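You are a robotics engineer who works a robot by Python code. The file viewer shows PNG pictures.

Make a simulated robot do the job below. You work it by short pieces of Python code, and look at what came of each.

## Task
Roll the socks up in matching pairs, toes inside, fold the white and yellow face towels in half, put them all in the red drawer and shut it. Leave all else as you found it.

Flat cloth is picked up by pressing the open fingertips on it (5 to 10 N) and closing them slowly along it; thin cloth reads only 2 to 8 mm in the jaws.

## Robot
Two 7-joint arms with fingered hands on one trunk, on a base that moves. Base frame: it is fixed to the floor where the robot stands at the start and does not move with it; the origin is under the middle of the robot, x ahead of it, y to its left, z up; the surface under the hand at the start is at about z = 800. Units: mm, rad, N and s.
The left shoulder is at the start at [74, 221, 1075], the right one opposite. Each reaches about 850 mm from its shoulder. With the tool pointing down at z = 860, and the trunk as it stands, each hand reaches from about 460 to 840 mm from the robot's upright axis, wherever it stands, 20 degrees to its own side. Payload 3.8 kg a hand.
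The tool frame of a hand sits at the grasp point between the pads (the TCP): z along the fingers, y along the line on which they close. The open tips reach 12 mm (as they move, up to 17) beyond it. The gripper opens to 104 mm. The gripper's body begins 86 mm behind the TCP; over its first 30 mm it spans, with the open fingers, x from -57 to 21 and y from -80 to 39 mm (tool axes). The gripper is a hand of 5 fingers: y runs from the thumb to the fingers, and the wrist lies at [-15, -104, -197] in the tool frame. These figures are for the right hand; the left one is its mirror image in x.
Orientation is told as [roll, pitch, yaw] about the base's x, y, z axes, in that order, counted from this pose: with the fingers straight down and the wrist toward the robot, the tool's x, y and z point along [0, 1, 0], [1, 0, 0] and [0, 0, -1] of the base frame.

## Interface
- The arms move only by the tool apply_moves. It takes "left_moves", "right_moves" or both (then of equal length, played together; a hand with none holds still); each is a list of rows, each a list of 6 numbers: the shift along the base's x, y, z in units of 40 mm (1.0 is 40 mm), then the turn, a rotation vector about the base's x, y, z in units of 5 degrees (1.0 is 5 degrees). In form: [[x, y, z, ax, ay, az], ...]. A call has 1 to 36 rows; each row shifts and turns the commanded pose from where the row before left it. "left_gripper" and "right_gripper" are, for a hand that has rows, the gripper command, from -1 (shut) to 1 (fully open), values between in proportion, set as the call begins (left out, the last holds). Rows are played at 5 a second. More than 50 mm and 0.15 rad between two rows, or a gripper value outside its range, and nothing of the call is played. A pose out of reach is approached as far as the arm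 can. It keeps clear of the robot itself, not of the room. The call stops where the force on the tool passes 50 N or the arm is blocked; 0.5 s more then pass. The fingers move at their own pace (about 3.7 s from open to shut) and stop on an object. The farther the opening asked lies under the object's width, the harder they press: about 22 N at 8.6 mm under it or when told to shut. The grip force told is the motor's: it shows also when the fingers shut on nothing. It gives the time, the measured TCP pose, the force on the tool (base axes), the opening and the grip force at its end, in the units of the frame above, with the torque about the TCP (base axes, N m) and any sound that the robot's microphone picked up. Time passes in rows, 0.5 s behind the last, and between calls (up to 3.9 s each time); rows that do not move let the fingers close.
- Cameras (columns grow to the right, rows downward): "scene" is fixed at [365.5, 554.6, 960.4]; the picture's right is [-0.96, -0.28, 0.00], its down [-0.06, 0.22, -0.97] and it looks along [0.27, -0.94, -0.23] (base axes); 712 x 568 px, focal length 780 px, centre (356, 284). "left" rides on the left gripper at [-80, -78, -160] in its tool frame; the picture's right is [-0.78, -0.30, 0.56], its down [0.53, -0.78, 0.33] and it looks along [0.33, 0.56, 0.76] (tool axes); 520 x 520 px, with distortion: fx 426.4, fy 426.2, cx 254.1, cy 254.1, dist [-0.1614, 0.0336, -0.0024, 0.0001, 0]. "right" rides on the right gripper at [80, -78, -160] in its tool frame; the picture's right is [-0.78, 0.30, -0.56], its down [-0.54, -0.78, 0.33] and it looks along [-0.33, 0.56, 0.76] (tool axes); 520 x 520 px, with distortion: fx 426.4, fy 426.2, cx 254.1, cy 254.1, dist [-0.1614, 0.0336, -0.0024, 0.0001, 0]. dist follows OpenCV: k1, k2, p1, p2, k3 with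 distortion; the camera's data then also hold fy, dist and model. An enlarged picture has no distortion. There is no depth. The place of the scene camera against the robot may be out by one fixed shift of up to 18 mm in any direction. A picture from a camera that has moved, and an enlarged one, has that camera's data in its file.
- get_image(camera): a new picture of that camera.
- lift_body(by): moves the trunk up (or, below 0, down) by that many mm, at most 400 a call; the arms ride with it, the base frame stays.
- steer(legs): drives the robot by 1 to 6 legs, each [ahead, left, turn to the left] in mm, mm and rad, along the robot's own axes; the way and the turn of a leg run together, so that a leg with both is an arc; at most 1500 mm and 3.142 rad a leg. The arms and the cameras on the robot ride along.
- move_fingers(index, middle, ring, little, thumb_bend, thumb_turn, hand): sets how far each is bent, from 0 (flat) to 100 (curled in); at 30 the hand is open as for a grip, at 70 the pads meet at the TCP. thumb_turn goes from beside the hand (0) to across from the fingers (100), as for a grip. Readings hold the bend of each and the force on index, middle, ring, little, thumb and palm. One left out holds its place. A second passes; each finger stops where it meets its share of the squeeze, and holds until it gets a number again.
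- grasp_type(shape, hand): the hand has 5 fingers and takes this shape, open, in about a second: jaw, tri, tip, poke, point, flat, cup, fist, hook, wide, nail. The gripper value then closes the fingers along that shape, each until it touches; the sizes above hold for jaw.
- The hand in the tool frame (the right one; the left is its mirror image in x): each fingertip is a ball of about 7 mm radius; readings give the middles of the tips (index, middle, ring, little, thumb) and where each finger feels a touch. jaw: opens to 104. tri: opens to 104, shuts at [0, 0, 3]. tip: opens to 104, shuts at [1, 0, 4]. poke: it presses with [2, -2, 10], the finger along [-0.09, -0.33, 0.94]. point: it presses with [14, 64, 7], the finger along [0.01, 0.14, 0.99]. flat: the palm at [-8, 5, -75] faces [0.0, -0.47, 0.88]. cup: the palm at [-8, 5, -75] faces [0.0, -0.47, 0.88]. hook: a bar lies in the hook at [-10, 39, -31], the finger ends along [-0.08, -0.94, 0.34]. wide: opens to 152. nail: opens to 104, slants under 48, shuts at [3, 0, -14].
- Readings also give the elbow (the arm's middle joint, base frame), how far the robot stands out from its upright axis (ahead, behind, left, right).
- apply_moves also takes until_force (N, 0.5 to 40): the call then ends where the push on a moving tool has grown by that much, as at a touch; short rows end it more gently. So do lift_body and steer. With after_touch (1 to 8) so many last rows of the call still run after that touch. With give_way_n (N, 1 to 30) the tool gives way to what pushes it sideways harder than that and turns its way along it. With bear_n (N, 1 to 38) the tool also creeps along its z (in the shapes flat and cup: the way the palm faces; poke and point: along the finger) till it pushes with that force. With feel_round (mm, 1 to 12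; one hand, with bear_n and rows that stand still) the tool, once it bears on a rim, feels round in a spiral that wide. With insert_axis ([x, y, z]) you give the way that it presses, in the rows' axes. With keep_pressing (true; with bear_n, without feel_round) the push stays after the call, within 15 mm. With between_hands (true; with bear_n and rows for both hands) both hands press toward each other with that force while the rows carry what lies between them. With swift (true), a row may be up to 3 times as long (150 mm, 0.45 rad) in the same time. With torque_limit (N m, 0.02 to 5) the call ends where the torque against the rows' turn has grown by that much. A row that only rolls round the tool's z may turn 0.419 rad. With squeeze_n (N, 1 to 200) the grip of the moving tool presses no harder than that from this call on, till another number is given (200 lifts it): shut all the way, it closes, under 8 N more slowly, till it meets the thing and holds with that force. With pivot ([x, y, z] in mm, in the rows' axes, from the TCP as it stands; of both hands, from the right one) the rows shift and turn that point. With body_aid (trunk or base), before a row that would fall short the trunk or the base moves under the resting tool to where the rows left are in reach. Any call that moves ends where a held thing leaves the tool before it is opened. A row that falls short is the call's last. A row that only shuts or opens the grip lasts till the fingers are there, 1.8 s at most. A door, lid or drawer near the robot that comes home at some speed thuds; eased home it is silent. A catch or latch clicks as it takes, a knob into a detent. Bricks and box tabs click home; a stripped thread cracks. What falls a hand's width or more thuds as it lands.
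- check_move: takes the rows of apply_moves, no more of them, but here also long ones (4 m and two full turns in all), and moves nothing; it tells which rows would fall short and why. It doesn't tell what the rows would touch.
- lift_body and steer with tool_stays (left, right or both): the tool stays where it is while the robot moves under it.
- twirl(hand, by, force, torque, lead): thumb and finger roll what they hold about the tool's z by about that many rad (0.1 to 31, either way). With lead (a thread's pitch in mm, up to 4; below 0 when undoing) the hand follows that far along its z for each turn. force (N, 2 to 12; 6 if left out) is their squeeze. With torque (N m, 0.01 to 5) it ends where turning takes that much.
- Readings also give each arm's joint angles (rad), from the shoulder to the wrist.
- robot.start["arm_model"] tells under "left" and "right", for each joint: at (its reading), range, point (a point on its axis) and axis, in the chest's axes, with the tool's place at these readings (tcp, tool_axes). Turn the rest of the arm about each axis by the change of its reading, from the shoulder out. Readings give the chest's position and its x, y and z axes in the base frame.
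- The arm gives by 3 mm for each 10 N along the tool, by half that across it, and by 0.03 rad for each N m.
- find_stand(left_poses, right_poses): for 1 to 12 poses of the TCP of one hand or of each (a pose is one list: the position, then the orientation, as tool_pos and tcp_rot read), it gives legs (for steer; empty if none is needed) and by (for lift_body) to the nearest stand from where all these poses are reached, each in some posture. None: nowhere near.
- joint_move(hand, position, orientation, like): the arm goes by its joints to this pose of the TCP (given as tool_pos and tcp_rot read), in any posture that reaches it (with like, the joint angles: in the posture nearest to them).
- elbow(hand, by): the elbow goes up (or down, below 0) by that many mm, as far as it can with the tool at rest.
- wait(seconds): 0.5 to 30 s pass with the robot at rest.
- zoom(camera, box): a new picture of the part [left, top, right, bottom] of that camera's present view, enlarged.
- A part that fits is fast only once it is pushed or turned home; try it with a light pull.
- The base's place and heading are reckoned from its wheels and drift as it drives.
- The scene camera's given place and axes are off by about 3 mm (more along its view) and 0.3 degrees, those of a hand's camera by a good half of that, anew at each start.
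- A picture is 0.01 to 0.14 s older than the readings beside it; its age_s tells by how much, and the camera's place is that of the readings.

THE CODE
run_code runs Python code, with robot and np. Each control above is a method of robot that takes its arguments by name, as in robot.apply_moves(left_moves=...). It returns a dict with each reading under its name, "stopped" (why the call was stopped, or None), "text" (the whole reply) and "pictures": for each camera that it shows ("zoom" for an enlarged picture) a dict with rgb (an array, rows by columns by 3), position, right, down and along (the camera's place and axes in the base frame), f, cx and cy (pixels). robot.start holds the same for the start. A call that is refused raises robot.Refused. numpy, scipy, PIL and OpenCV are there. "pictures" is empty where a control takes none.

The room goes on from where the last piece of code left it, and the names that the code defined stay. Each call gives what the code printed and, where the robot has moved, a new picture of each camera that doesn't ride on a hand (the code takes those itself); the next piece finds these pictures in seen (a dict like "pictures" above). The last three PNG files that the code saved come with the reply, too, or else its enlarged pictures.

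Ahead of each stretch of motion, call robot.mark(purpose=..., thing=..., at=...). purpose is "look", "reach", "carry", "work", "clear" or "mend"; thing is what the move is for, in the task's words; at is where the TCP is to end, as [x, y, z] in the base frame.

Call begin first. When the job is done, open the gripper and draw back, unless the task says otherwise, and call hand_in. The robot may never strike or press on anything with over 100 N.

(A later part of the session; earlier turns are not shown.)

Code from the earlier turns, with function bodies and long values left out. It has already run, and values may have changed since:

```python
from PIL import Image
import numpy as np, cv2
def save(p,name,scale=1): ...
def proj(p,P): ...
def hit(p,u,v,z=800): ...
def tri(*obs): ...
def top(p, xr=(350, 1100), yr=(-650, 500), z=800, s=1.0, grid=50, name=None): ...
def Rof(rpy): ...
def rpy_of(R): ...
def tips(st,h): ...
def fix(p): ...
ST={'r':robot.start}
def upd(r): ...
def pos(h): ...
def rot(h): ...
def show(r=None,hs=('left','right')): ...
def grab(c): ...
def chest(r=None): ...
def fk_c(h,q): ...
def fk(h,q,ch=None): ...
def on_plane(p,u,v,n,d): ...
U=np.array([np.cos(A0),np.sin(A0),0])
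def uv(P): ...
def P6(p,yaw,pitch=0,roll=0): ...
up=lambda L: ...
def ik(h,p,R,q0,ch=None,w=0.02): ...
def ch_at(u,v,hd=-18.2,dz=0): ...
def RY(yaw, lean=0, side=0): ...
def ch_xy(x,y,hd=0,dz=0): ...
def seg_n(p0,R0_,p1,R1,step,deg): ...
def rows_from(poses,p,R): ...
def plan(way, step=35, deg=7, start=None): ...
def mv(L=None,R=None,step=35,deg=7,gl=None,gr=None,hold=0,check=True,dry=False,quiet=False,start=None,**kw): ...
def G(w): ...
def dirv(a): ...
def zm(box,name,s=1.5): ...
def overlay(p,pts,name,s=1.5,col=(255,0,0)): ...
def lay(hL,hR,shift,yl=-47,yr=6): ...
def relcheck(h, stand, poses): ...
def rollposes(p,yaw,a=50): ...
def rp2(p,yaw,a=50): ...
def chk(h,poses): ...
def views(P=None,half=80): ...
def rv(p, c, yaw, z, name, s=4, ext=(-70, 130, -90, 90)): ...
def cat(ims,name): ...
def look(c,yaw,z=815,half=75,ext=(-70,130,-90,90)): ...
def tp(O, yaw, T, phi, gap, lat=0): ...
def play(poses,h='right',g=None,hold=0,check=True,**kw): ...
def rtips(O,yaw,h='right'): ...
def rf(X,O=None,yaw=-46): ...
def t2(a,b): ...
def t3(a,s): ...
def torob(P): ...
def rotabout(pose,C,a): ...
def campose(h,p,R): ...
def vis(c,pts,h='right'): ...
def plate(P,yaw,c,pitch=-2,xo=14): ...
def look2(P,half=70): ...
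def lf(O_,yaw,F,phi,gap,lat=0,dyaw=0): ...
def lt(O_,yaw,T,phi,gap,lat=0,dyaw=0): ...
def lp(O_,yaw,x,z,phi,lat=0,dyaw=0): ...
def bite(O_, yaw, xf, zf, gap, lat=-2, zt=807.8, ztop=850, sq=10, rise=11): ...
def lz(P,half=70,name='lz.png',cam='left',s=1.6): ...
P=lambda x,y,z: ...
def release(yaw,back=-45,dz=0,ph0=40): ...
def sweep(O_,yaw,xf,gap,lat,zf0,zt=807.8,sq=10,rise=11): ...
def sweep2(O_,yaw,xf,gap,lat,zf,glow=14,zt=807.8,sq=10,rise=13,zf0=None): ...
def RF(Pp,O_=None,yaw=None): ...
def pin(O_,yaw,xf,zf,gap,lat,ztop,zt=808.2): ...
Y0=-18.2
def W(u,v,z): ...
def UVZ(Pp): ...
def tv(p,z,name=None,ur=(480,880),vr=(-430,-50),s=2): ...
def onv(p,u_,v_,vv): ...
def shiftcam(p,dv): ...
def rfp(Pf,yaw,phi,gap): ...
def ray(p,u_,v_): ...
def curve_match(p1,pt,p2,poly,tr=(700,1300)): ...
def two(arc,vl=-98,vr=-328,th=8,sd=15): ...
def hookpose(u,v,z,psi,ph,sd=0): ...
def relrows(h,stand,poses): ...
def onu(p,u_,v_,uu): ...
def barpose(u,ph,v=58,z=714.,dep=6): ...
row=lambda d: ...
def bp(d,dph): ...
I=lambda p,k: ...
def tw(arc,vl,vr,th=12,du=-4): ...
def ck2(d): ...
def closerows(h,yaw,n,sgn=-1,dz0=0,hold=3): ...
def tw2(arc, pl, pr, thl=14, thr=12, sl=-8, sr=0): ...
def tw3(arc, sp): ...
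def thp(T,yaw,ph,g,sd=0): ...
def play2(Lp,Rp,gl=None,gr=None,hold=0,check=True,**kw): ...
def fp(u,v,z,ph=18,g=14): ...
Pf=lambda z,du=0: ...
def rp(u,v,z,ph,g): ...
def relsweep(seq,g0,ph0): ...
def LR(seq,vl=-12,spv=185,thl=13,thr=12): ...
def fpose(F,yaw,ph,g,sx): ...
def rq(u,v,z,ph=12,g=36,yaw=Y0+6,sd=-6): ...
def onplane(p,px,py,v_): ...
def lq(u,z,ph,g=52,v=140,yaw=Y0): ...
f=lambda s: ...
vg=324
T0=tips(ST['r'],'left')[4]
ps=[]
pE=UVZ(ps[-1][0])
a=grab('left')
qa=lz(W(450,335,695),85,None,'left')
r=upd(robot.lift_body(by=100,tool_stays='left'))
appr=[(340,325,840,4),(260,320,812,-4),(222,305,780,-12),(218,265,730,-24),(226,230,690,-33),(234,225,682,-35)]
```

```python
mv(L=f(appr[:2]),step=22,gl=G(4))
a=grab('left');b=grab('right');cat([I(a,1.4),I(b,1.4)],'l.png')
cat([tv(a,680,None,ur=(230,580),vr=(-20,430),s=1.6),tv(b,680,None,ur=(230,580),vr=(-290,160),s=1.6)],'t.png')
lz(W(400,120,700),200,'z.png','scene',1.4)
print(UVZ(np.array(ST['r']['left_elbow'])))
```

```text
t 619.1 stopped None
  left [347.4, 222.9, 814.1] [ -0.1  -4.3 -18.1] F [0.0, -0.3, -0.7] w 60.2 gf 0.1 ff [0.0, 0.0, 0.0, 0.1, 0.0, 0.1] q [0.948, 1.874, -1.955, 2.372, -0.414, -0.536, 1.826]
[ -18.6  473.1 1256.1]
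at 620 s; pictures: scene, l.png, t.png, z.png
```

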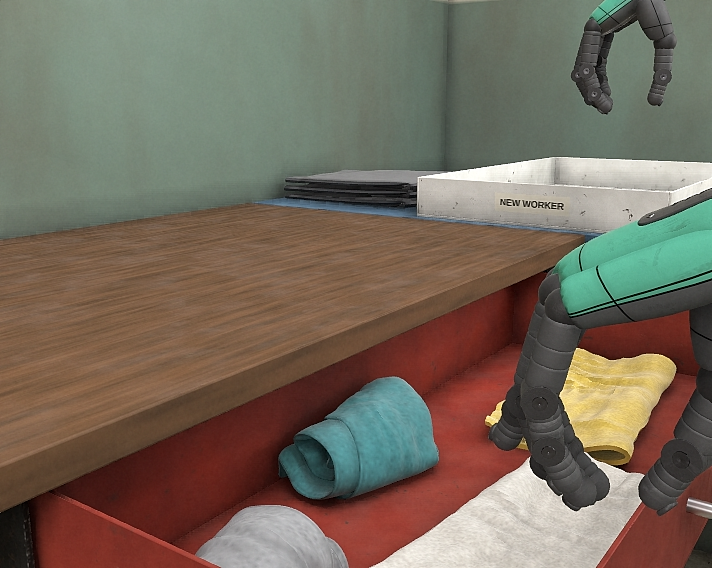

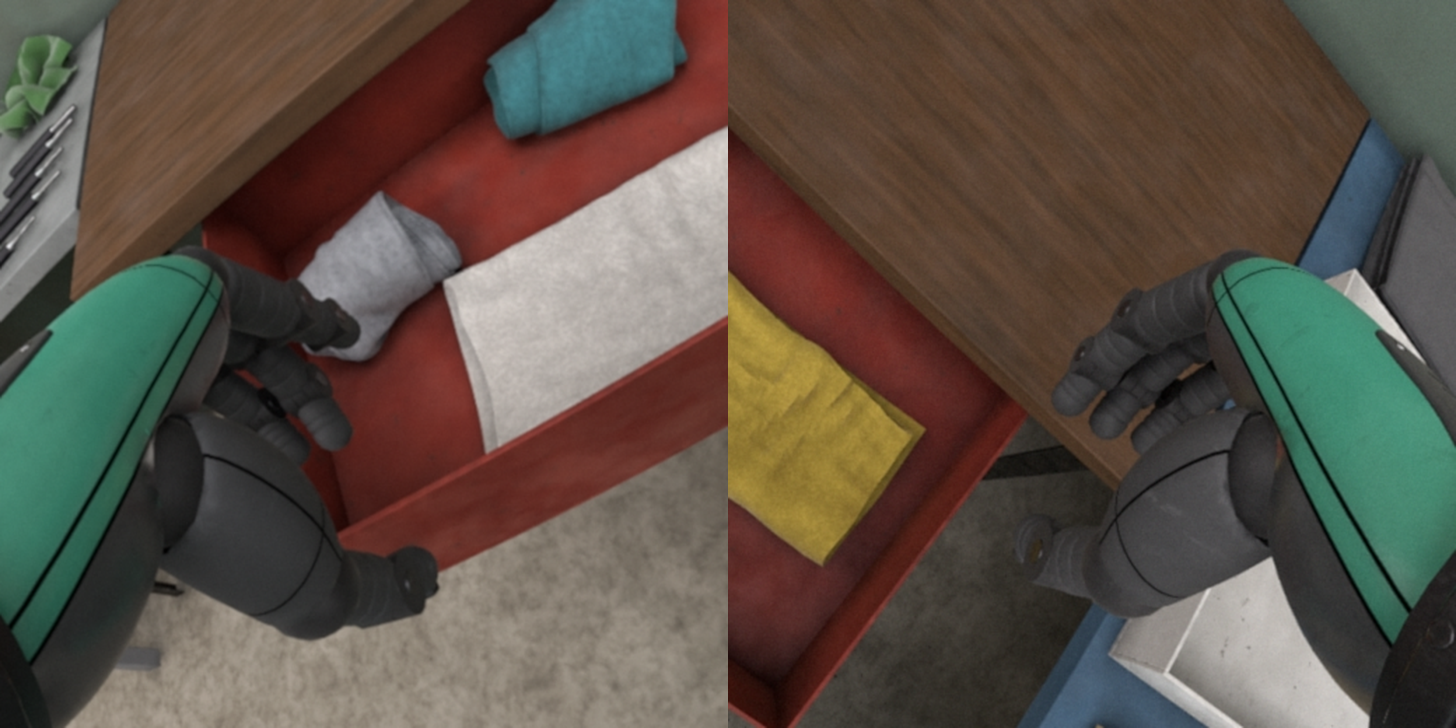

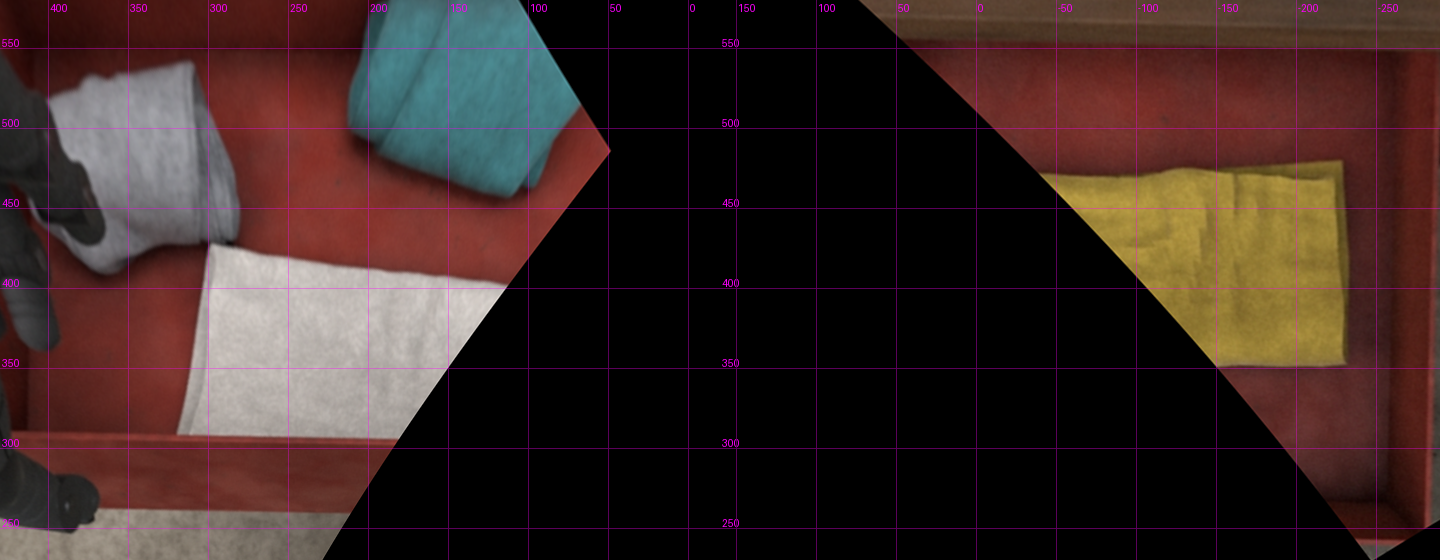

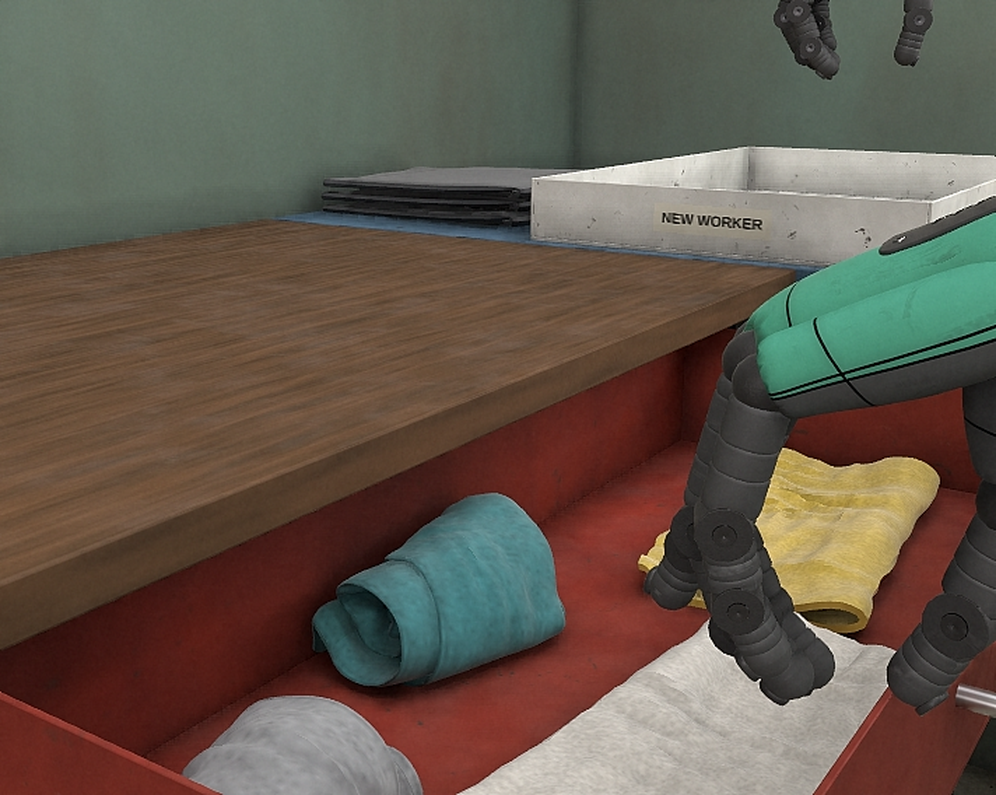

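```python
r=ST['r'];print(r['left_bend'],r['left_fingertips'],r['left_finger forces'],r.get('left_touch'))
print([UVZ(t) for t in tips(r,'left')])
```

```text
[32.0, 58.0, 58.0, 59.0, 51.0, 100.0] [[-5.2, 56.0, 4.1], [10.2, 23.2, 3.8], [27.6, 22.2, -0.2], [43.1, 24.0, -11.7], [-0.5, -35.3, 2.8]] [0.0, 0.0, 0.0, 0.1, 0.0, 0.1] None
[array([316.6, 315.1, 814.2]), array([283.8, 330.5, 812. ]), array([282.5, 347.9, 815.9]), array([283.4, 363.4, 827.5]), array([225.4, 319.7, 808.7])]
at 620 s; pictures: none, as the robot has not moved
```

```python
mv(L=f([(214,308,796,-10)]),step=8,gl=G(3),squeeze_n=200,hold=2)
r=ST['r'];print(r['left_bend'],r['left_fingertips'],r['left_finger forces'],r.get('left_touch'))
print([UVZ(t) for t in tips(r,'left')])
```

```text
t 624.6 stopped None
  left [299.6, 225.8, 795.3] [  0.1  -9.4 -18.2] F [0.2, -0.4, -0.3] w 1.4 gf 0.1 ff [0.0, 0.0, 0.0, 0.0, 0.1, 0.0] q [0.918, 1.84, -2.185, 2.361, -0.923, -0.712, 2.183]
[69.0, 69.0, 68.0, 69.0, 69.0, 100.0] [[-5.9, 8.3, 4.7], [10.8, 8.1, 4.1], [26.9, 8.8, 0.6], [42.0, 10.8, -13.1], [-0.3, -8.1, 3.1]] [0.0, 0.0, 0.0, 0.0, 0.1, 0.0] None
[array([223. , 302.2, 792. ]), array([222.7, 318.9, 792.6]), array([222.9, 335. , 796.2]), array([222.6, 350. , 810.1]), array([206.6, 307.8, 790.9])]
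at 625 s; pictures: scene
```

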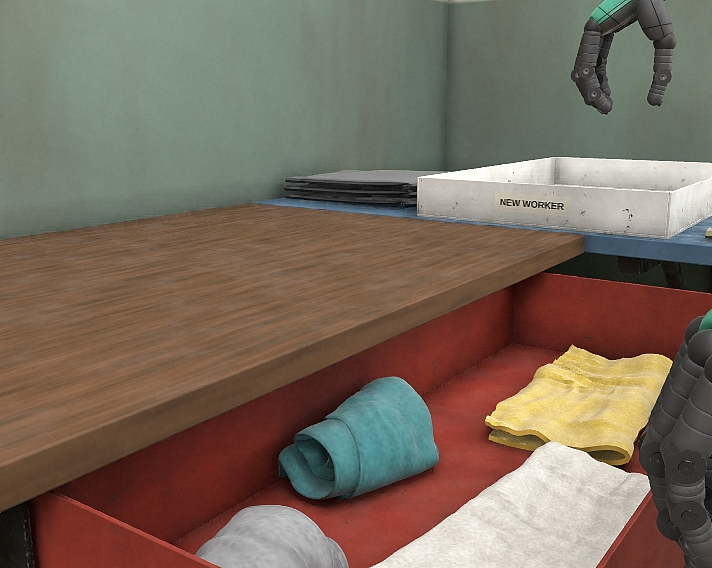

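```python
mv(L=f([(216,268,735,-23),(225,232,694,-33),(234,225,684,-35)]),step=[24,18,10],deg=6,quiet=True)
print(UVZ(pos('left')),ST['r']['left_wrist_force'])
robot.mark(purpose="work",thing="red drawer",at=[float(x) for x in W(507,225,684)])
steps=[3,3,3,3,4,5,6,8,10]+[12]*13+[10,8,6,5,4]
us=234+np.cumsum(steps);print(us[-1])
r=play([(W(u,225,684),RY(Y0,-35)) for u in us],h='left')
print(UVZ(pos('left')),r.get('left_touch'),[l for l in r['text'].split('\n') if 'sound' in l or 'heard' in l])
a=grab('left');save(a,'l.png',1.4)
```

```text
[234.  224.5 684.3] [-0.4, -0.3, -0.5]
468
t 632.9 stopped None
  left [508.8, 68.0, 683.0] [  0.  -34.7 -18.3] F [-10.5, 0.0, -0.7] w 1.9 gf 0.0 ff [0.0, 9.8, 0.0, 0.0, 0.0, 0.0] q [0.784, 0.864, -1.909, 1.463, -0.935, -1.04, 2.484]
[462.1 223.5 683. ] [None, [10.9, 28.2, -1.7], None, None, None] []
at 633 s; pictures: scene, l.png
```

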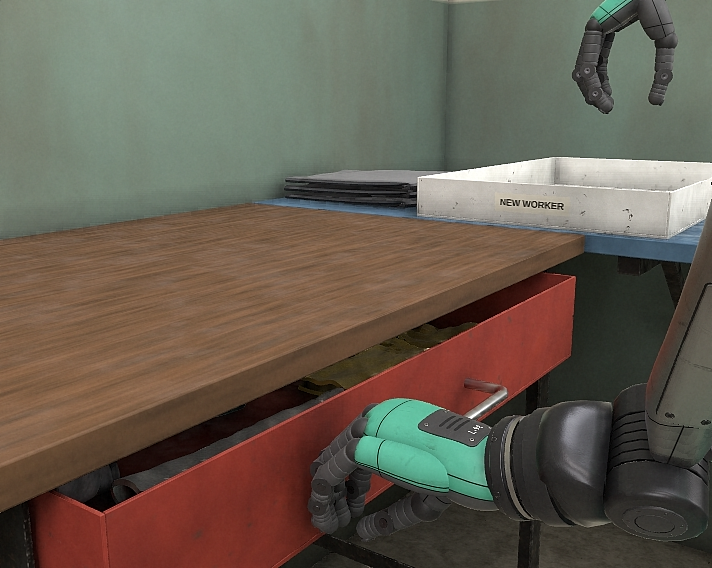

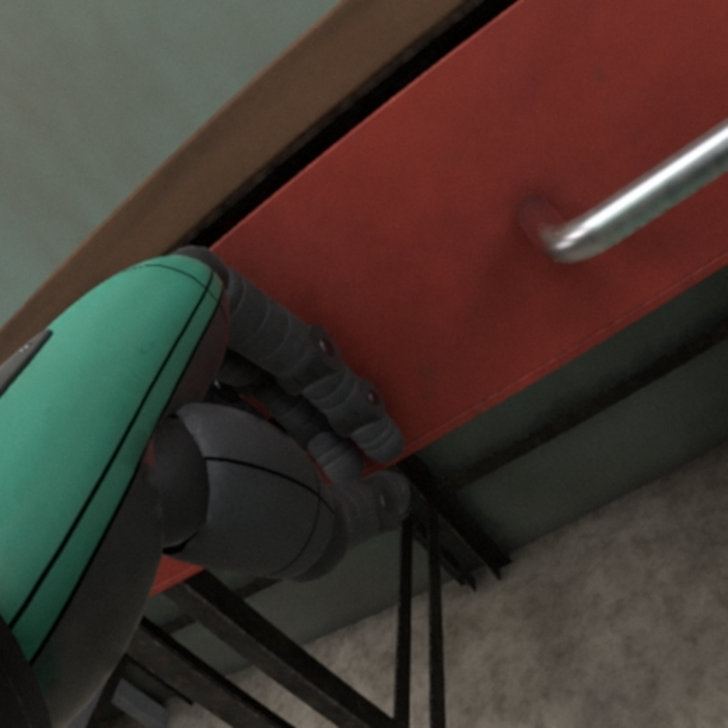

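```python
dd=U/40
rows=[[float(dd[0]*s_),float(dd[1]*s_),0,0,0,0] for s_ in [4]*8+[3]*3+[2]*9]
r=upd(robot.apply_moves(left_moves=rows,until_force=9));show(r,['left'])
print(UVZ(pos('left')),r.get('left_touch'),[l for l in r['text'].split('\n') if 'sound' in l or 'heard' in l or 'micro' in l])
a=grab('left');save(a,'l.png',1.4)
lz(W(520,150,740),260,'z.png','scene',1.3)
```

```text
t 636.4 stopped stopped in row 15 (left hand): the force on the tool changed by as much as was asked; the commanded pose now lies on the row's line, as far along as the tool got
  left [544.2, 56.2, 682.9] [  0.  -34.8 -18.2] F [-8.9, 0.6, -1.8] w 1.9 gf 0.0 ff [0.0, 8.7, 0.1, 0.0, 0.0, 0.0] q [0.826, 0.808, -1.895, 1.365, -0.908, -0.97, 2.498]
[499.4 223.4 682.9] [None, [12.3, 30.9, -1.6], None, None, None] ['heard: thud']
at 636 s; pictures: scene, l.png, z.png
```

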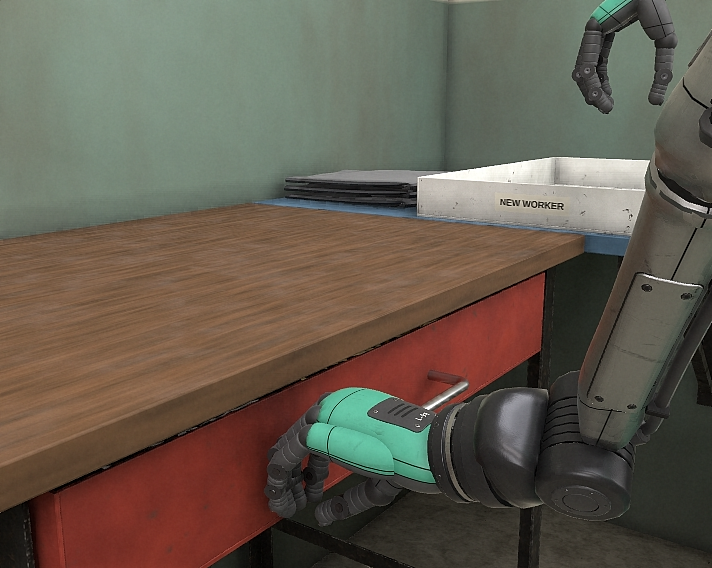

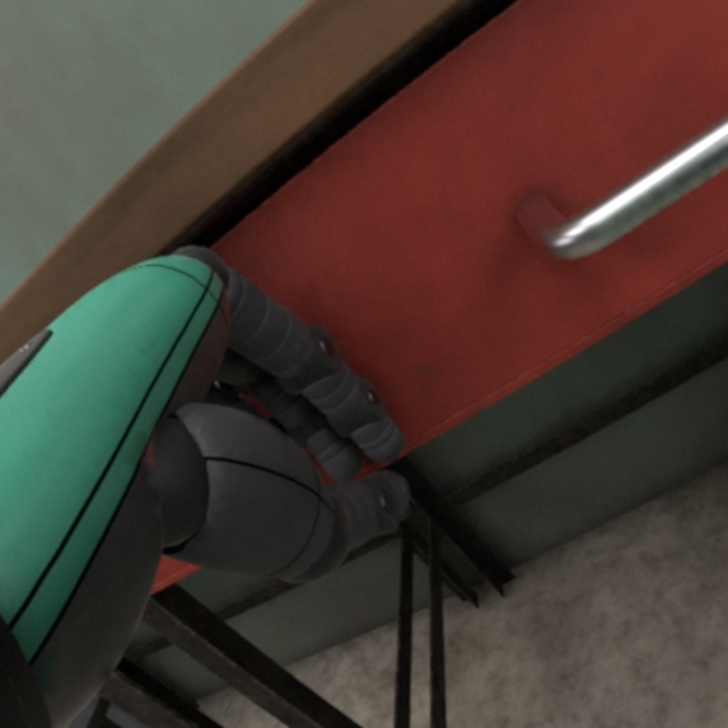

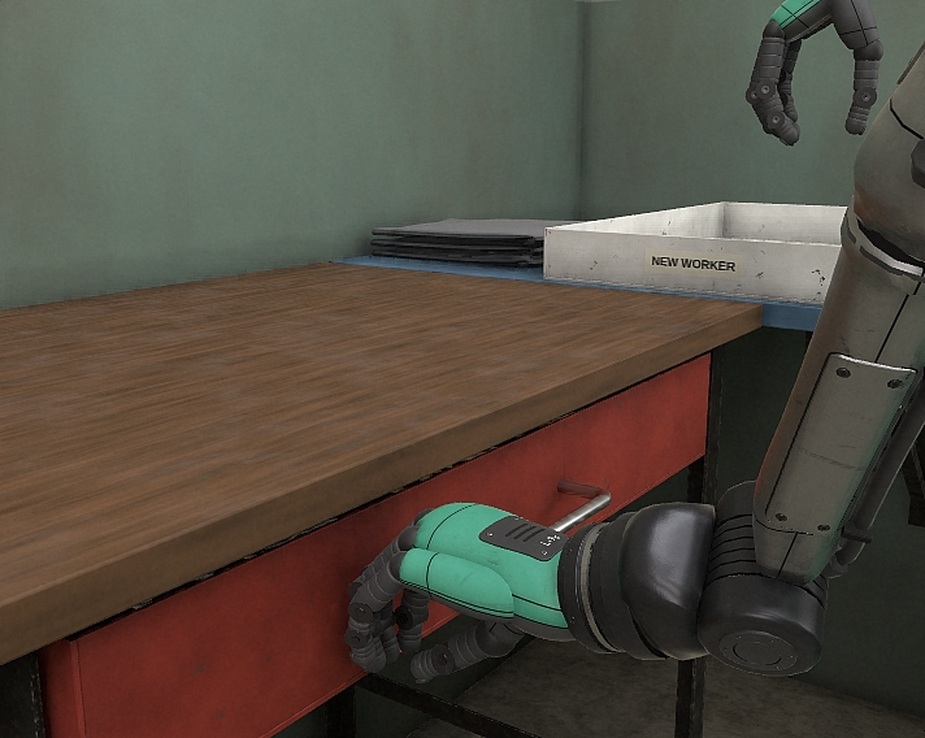

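```python
s0=robot.start['pictures']['scene']['rgb'];s1=robot.get_image(camera='scene')['pictures']['scene']['rgb']
def crop(im,box,k): return Image.fromarray(np.asarray(im).astype('uint8')).crop(box).resize(((box[2]-box[0])*k,(box[3]-box[1])*k),Image.LANCZOS)
cat([crop(s0,(0,440,140,568),5),crop(s1,(0,440,140,568),5)],'l.png')
cat([crop(s0,(400,250,580,420),4),crop(s1,(400,250,580,420),4)],'t.png')
cat([crop(s0,(0,0,712,568),1),crop(s1,(0,0,712,568),1)],'z.png')
```

```text
at 636 s; pictures: l.png, t.png, z.png
```

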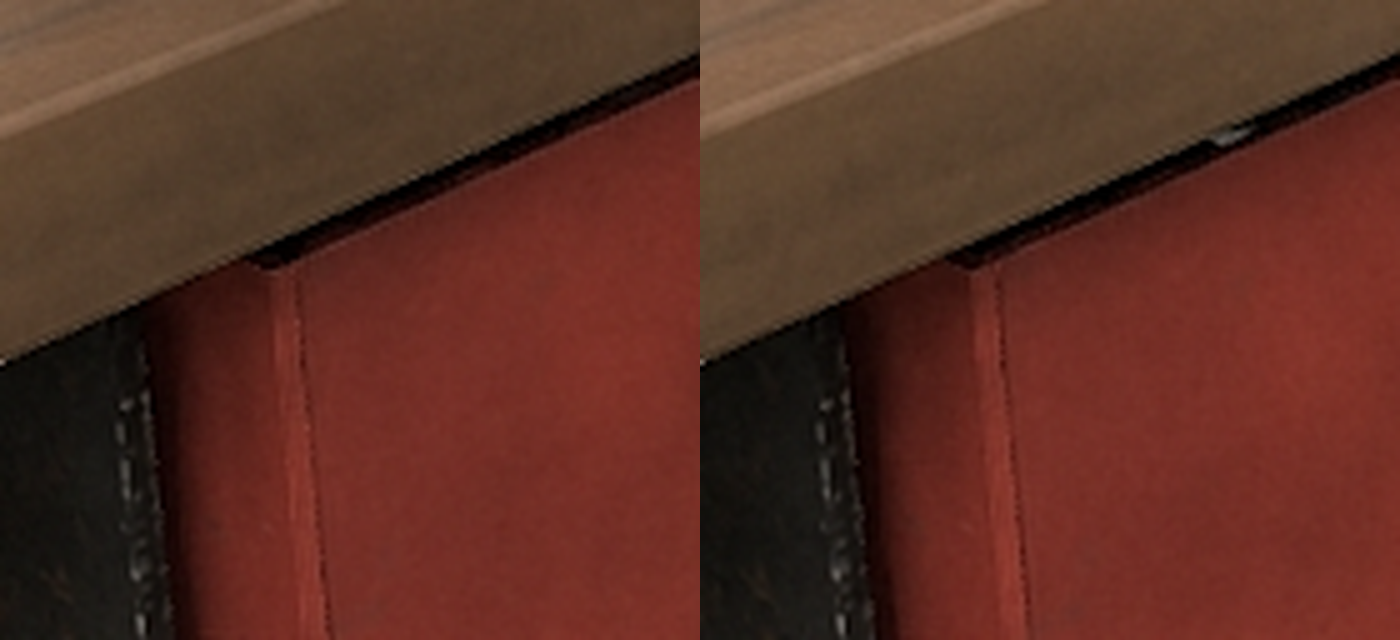

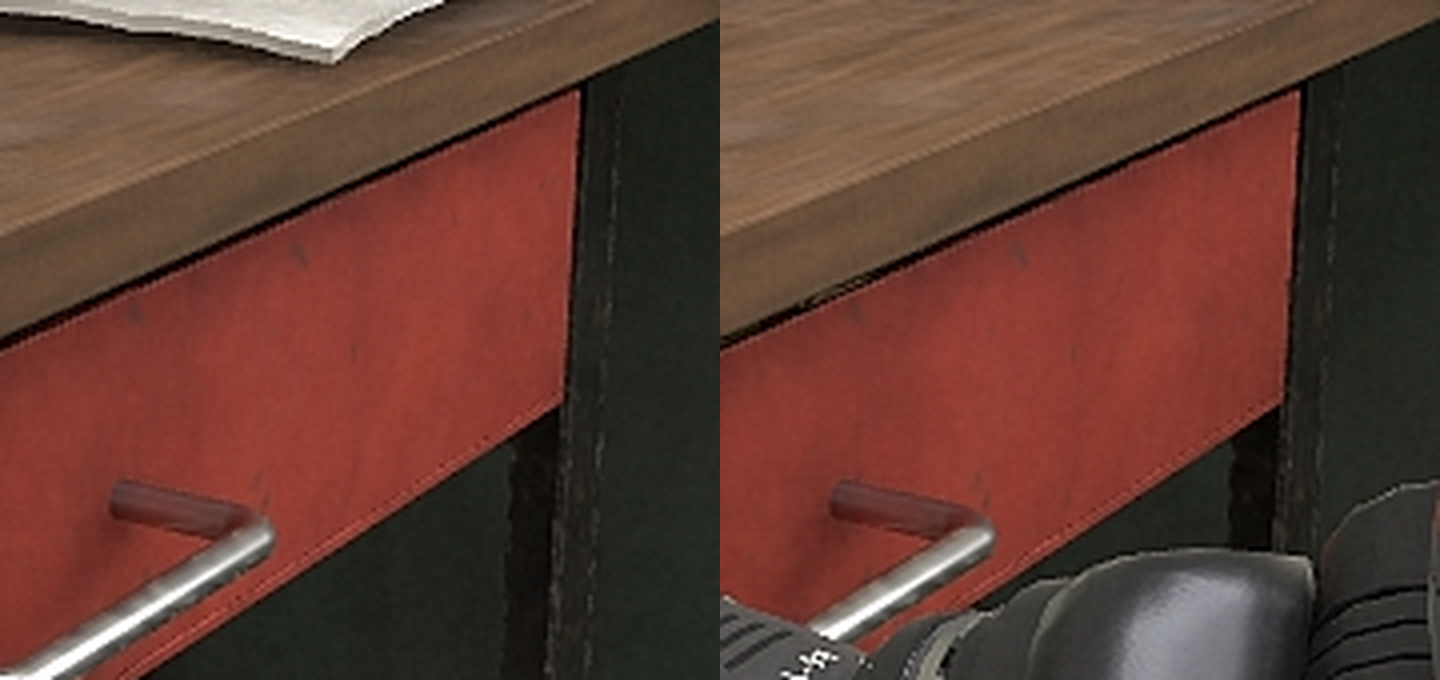

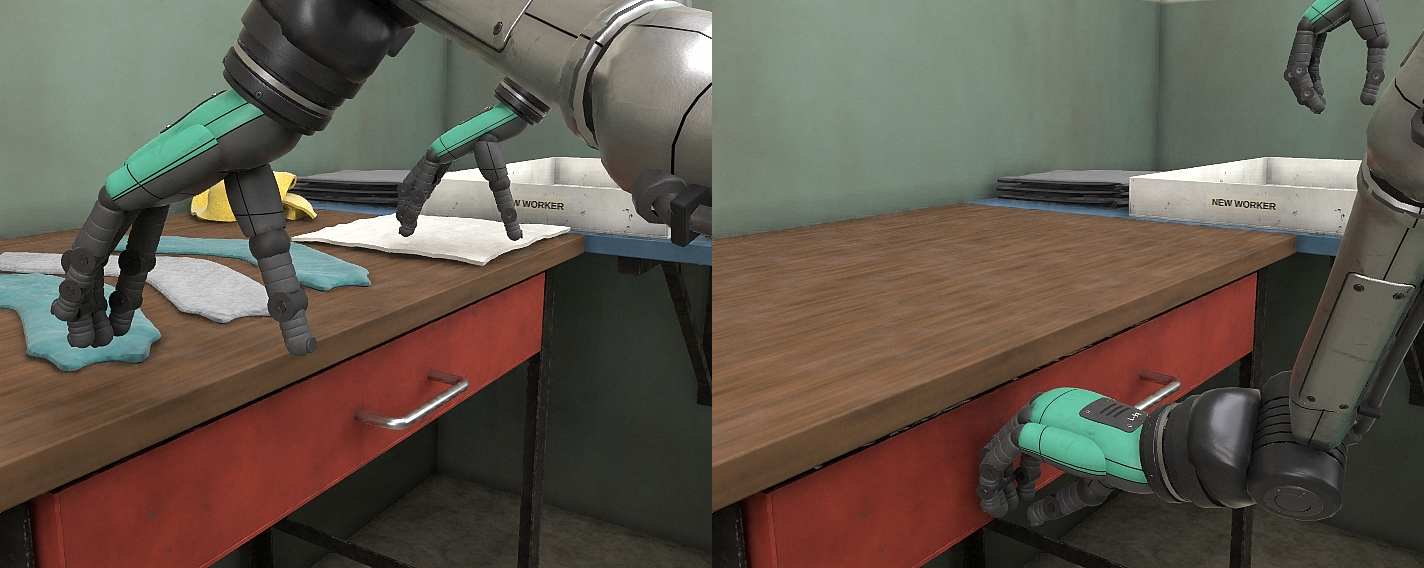

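```python
robot.mark(purpose="clear",thing="red drawer",at=[float(x) for x in W(390,240,850)])
pr_=UVZ(pos('right'))
L=f([(470,224,685,-34),(420,228,712,-26),(392,235,780,-12),(390,240,850,2)])
R=[(W(pr_[0]-du,pr_[1],pr_[2]-dz),RY(Y0+10,8.4)) for du,dz in [(2,3),(8,10),(16,20),(24,30)]]
mv(L=L,R=R,step=[12,16,20,18],deg=5,gl=1.0,gr=1.0,hold=4)
print(UVZ(pos('left')),UVZ(pos('right')),[l for l in ST['r']['text'].split('\n') if 'heard' in l])
s1=robot.get_image(camera='scene')['pictures']['scene']['rgb']
cat([crop(s0,(330,250,580,450),3),crop(s1,(330,250,580,450),3)],'t.png')
a=grab('left');b=grab('right');cat([I(a,1.4),I(b,1.4)],'l.png')
```

```text
t 640.4 stopped None
  left [450.2, 106.9, 851.4] [ -0.1   2.  -18.1] F [0.2, -0.5, -0.6] w 98.3 gf 0.0 ff [0.1, 0.1, 0.0, 0.0, 0.0, 0.1] q [1.281, 1.449, -1.808, 2.246, 0.499, -0.85, 1.262]
  right [307.7, -344.0, 943.7] [ 0.2  8.4 -8.3] F [0.7, -0.7, -0.8] w 98.3 gf 0.2 ff [0.0, 0.1, 0.0, 0.1, 0.1, 0.1] q [0.454, 1.03, -0.555, 2.311, 0.791, -1.45, 0.735]
[394.3 242.2 851.4] [ 399.7 -230.7  943.7] []
at 640 s; pictures: scene, t.png, l.png
```

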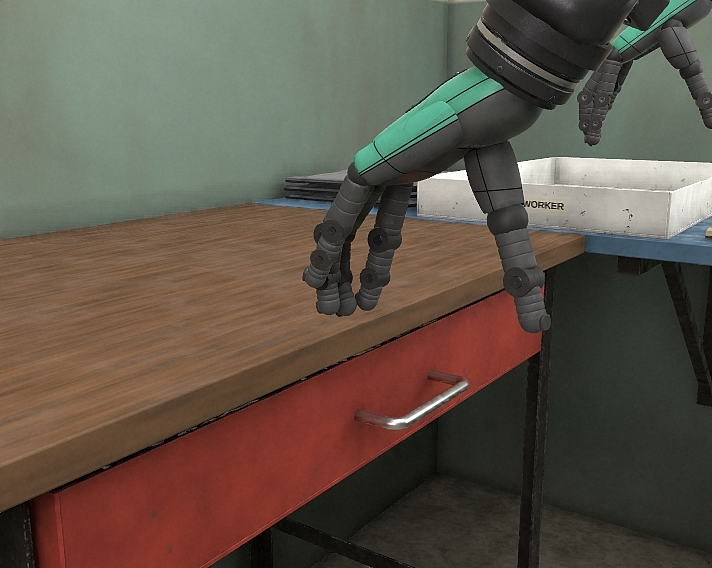

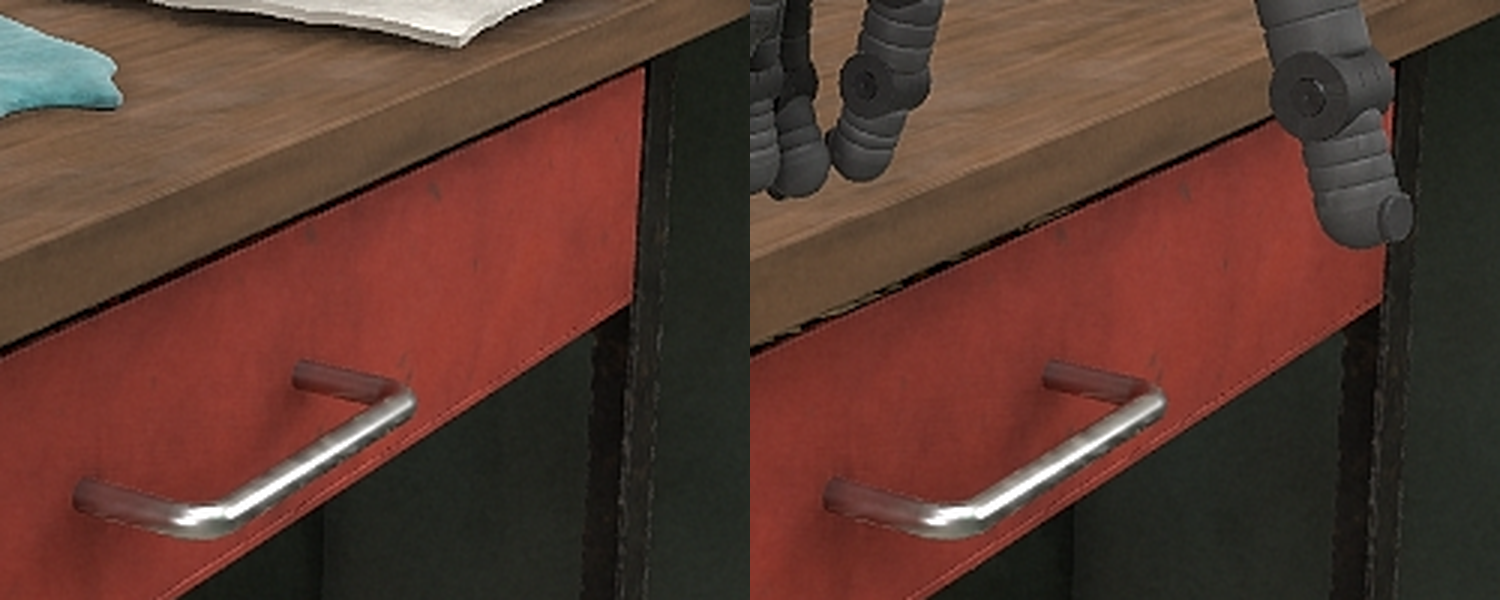

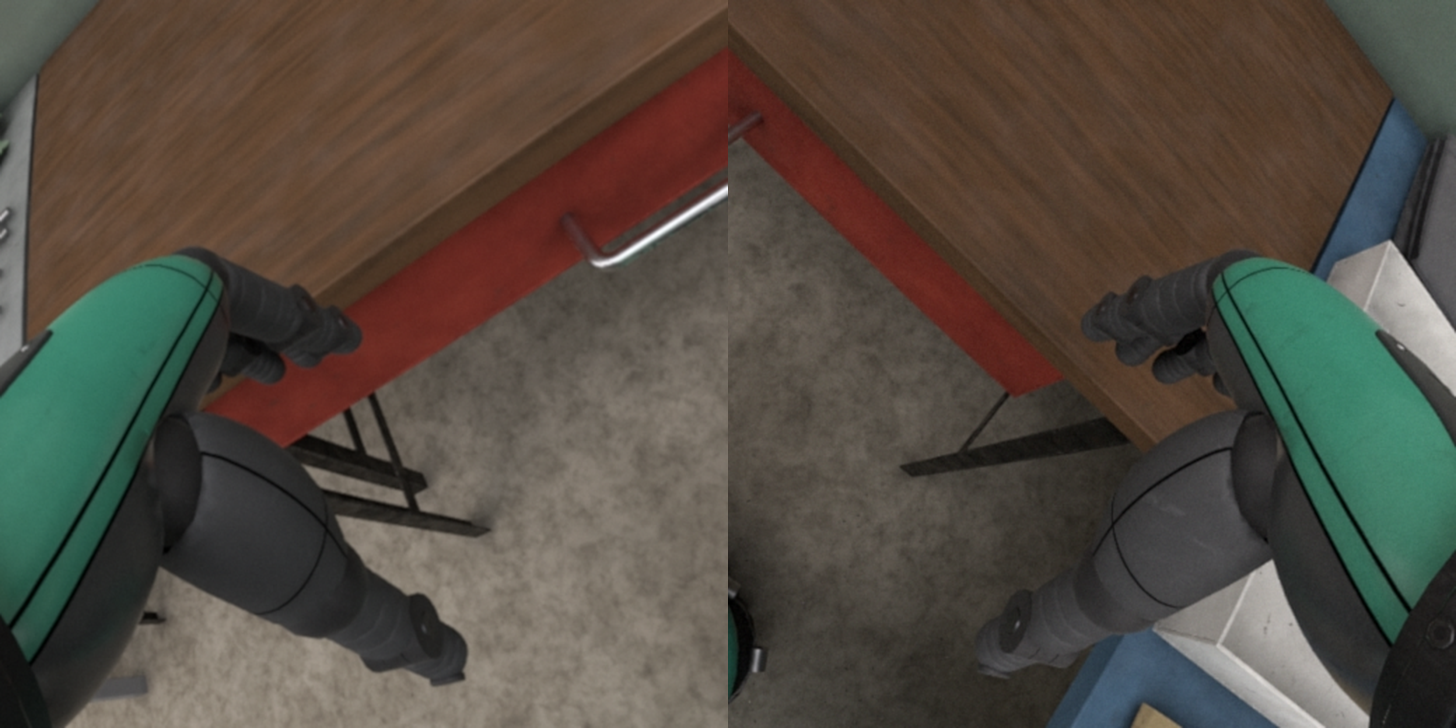

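Request:
hand_in()

```text
Handed in.
```

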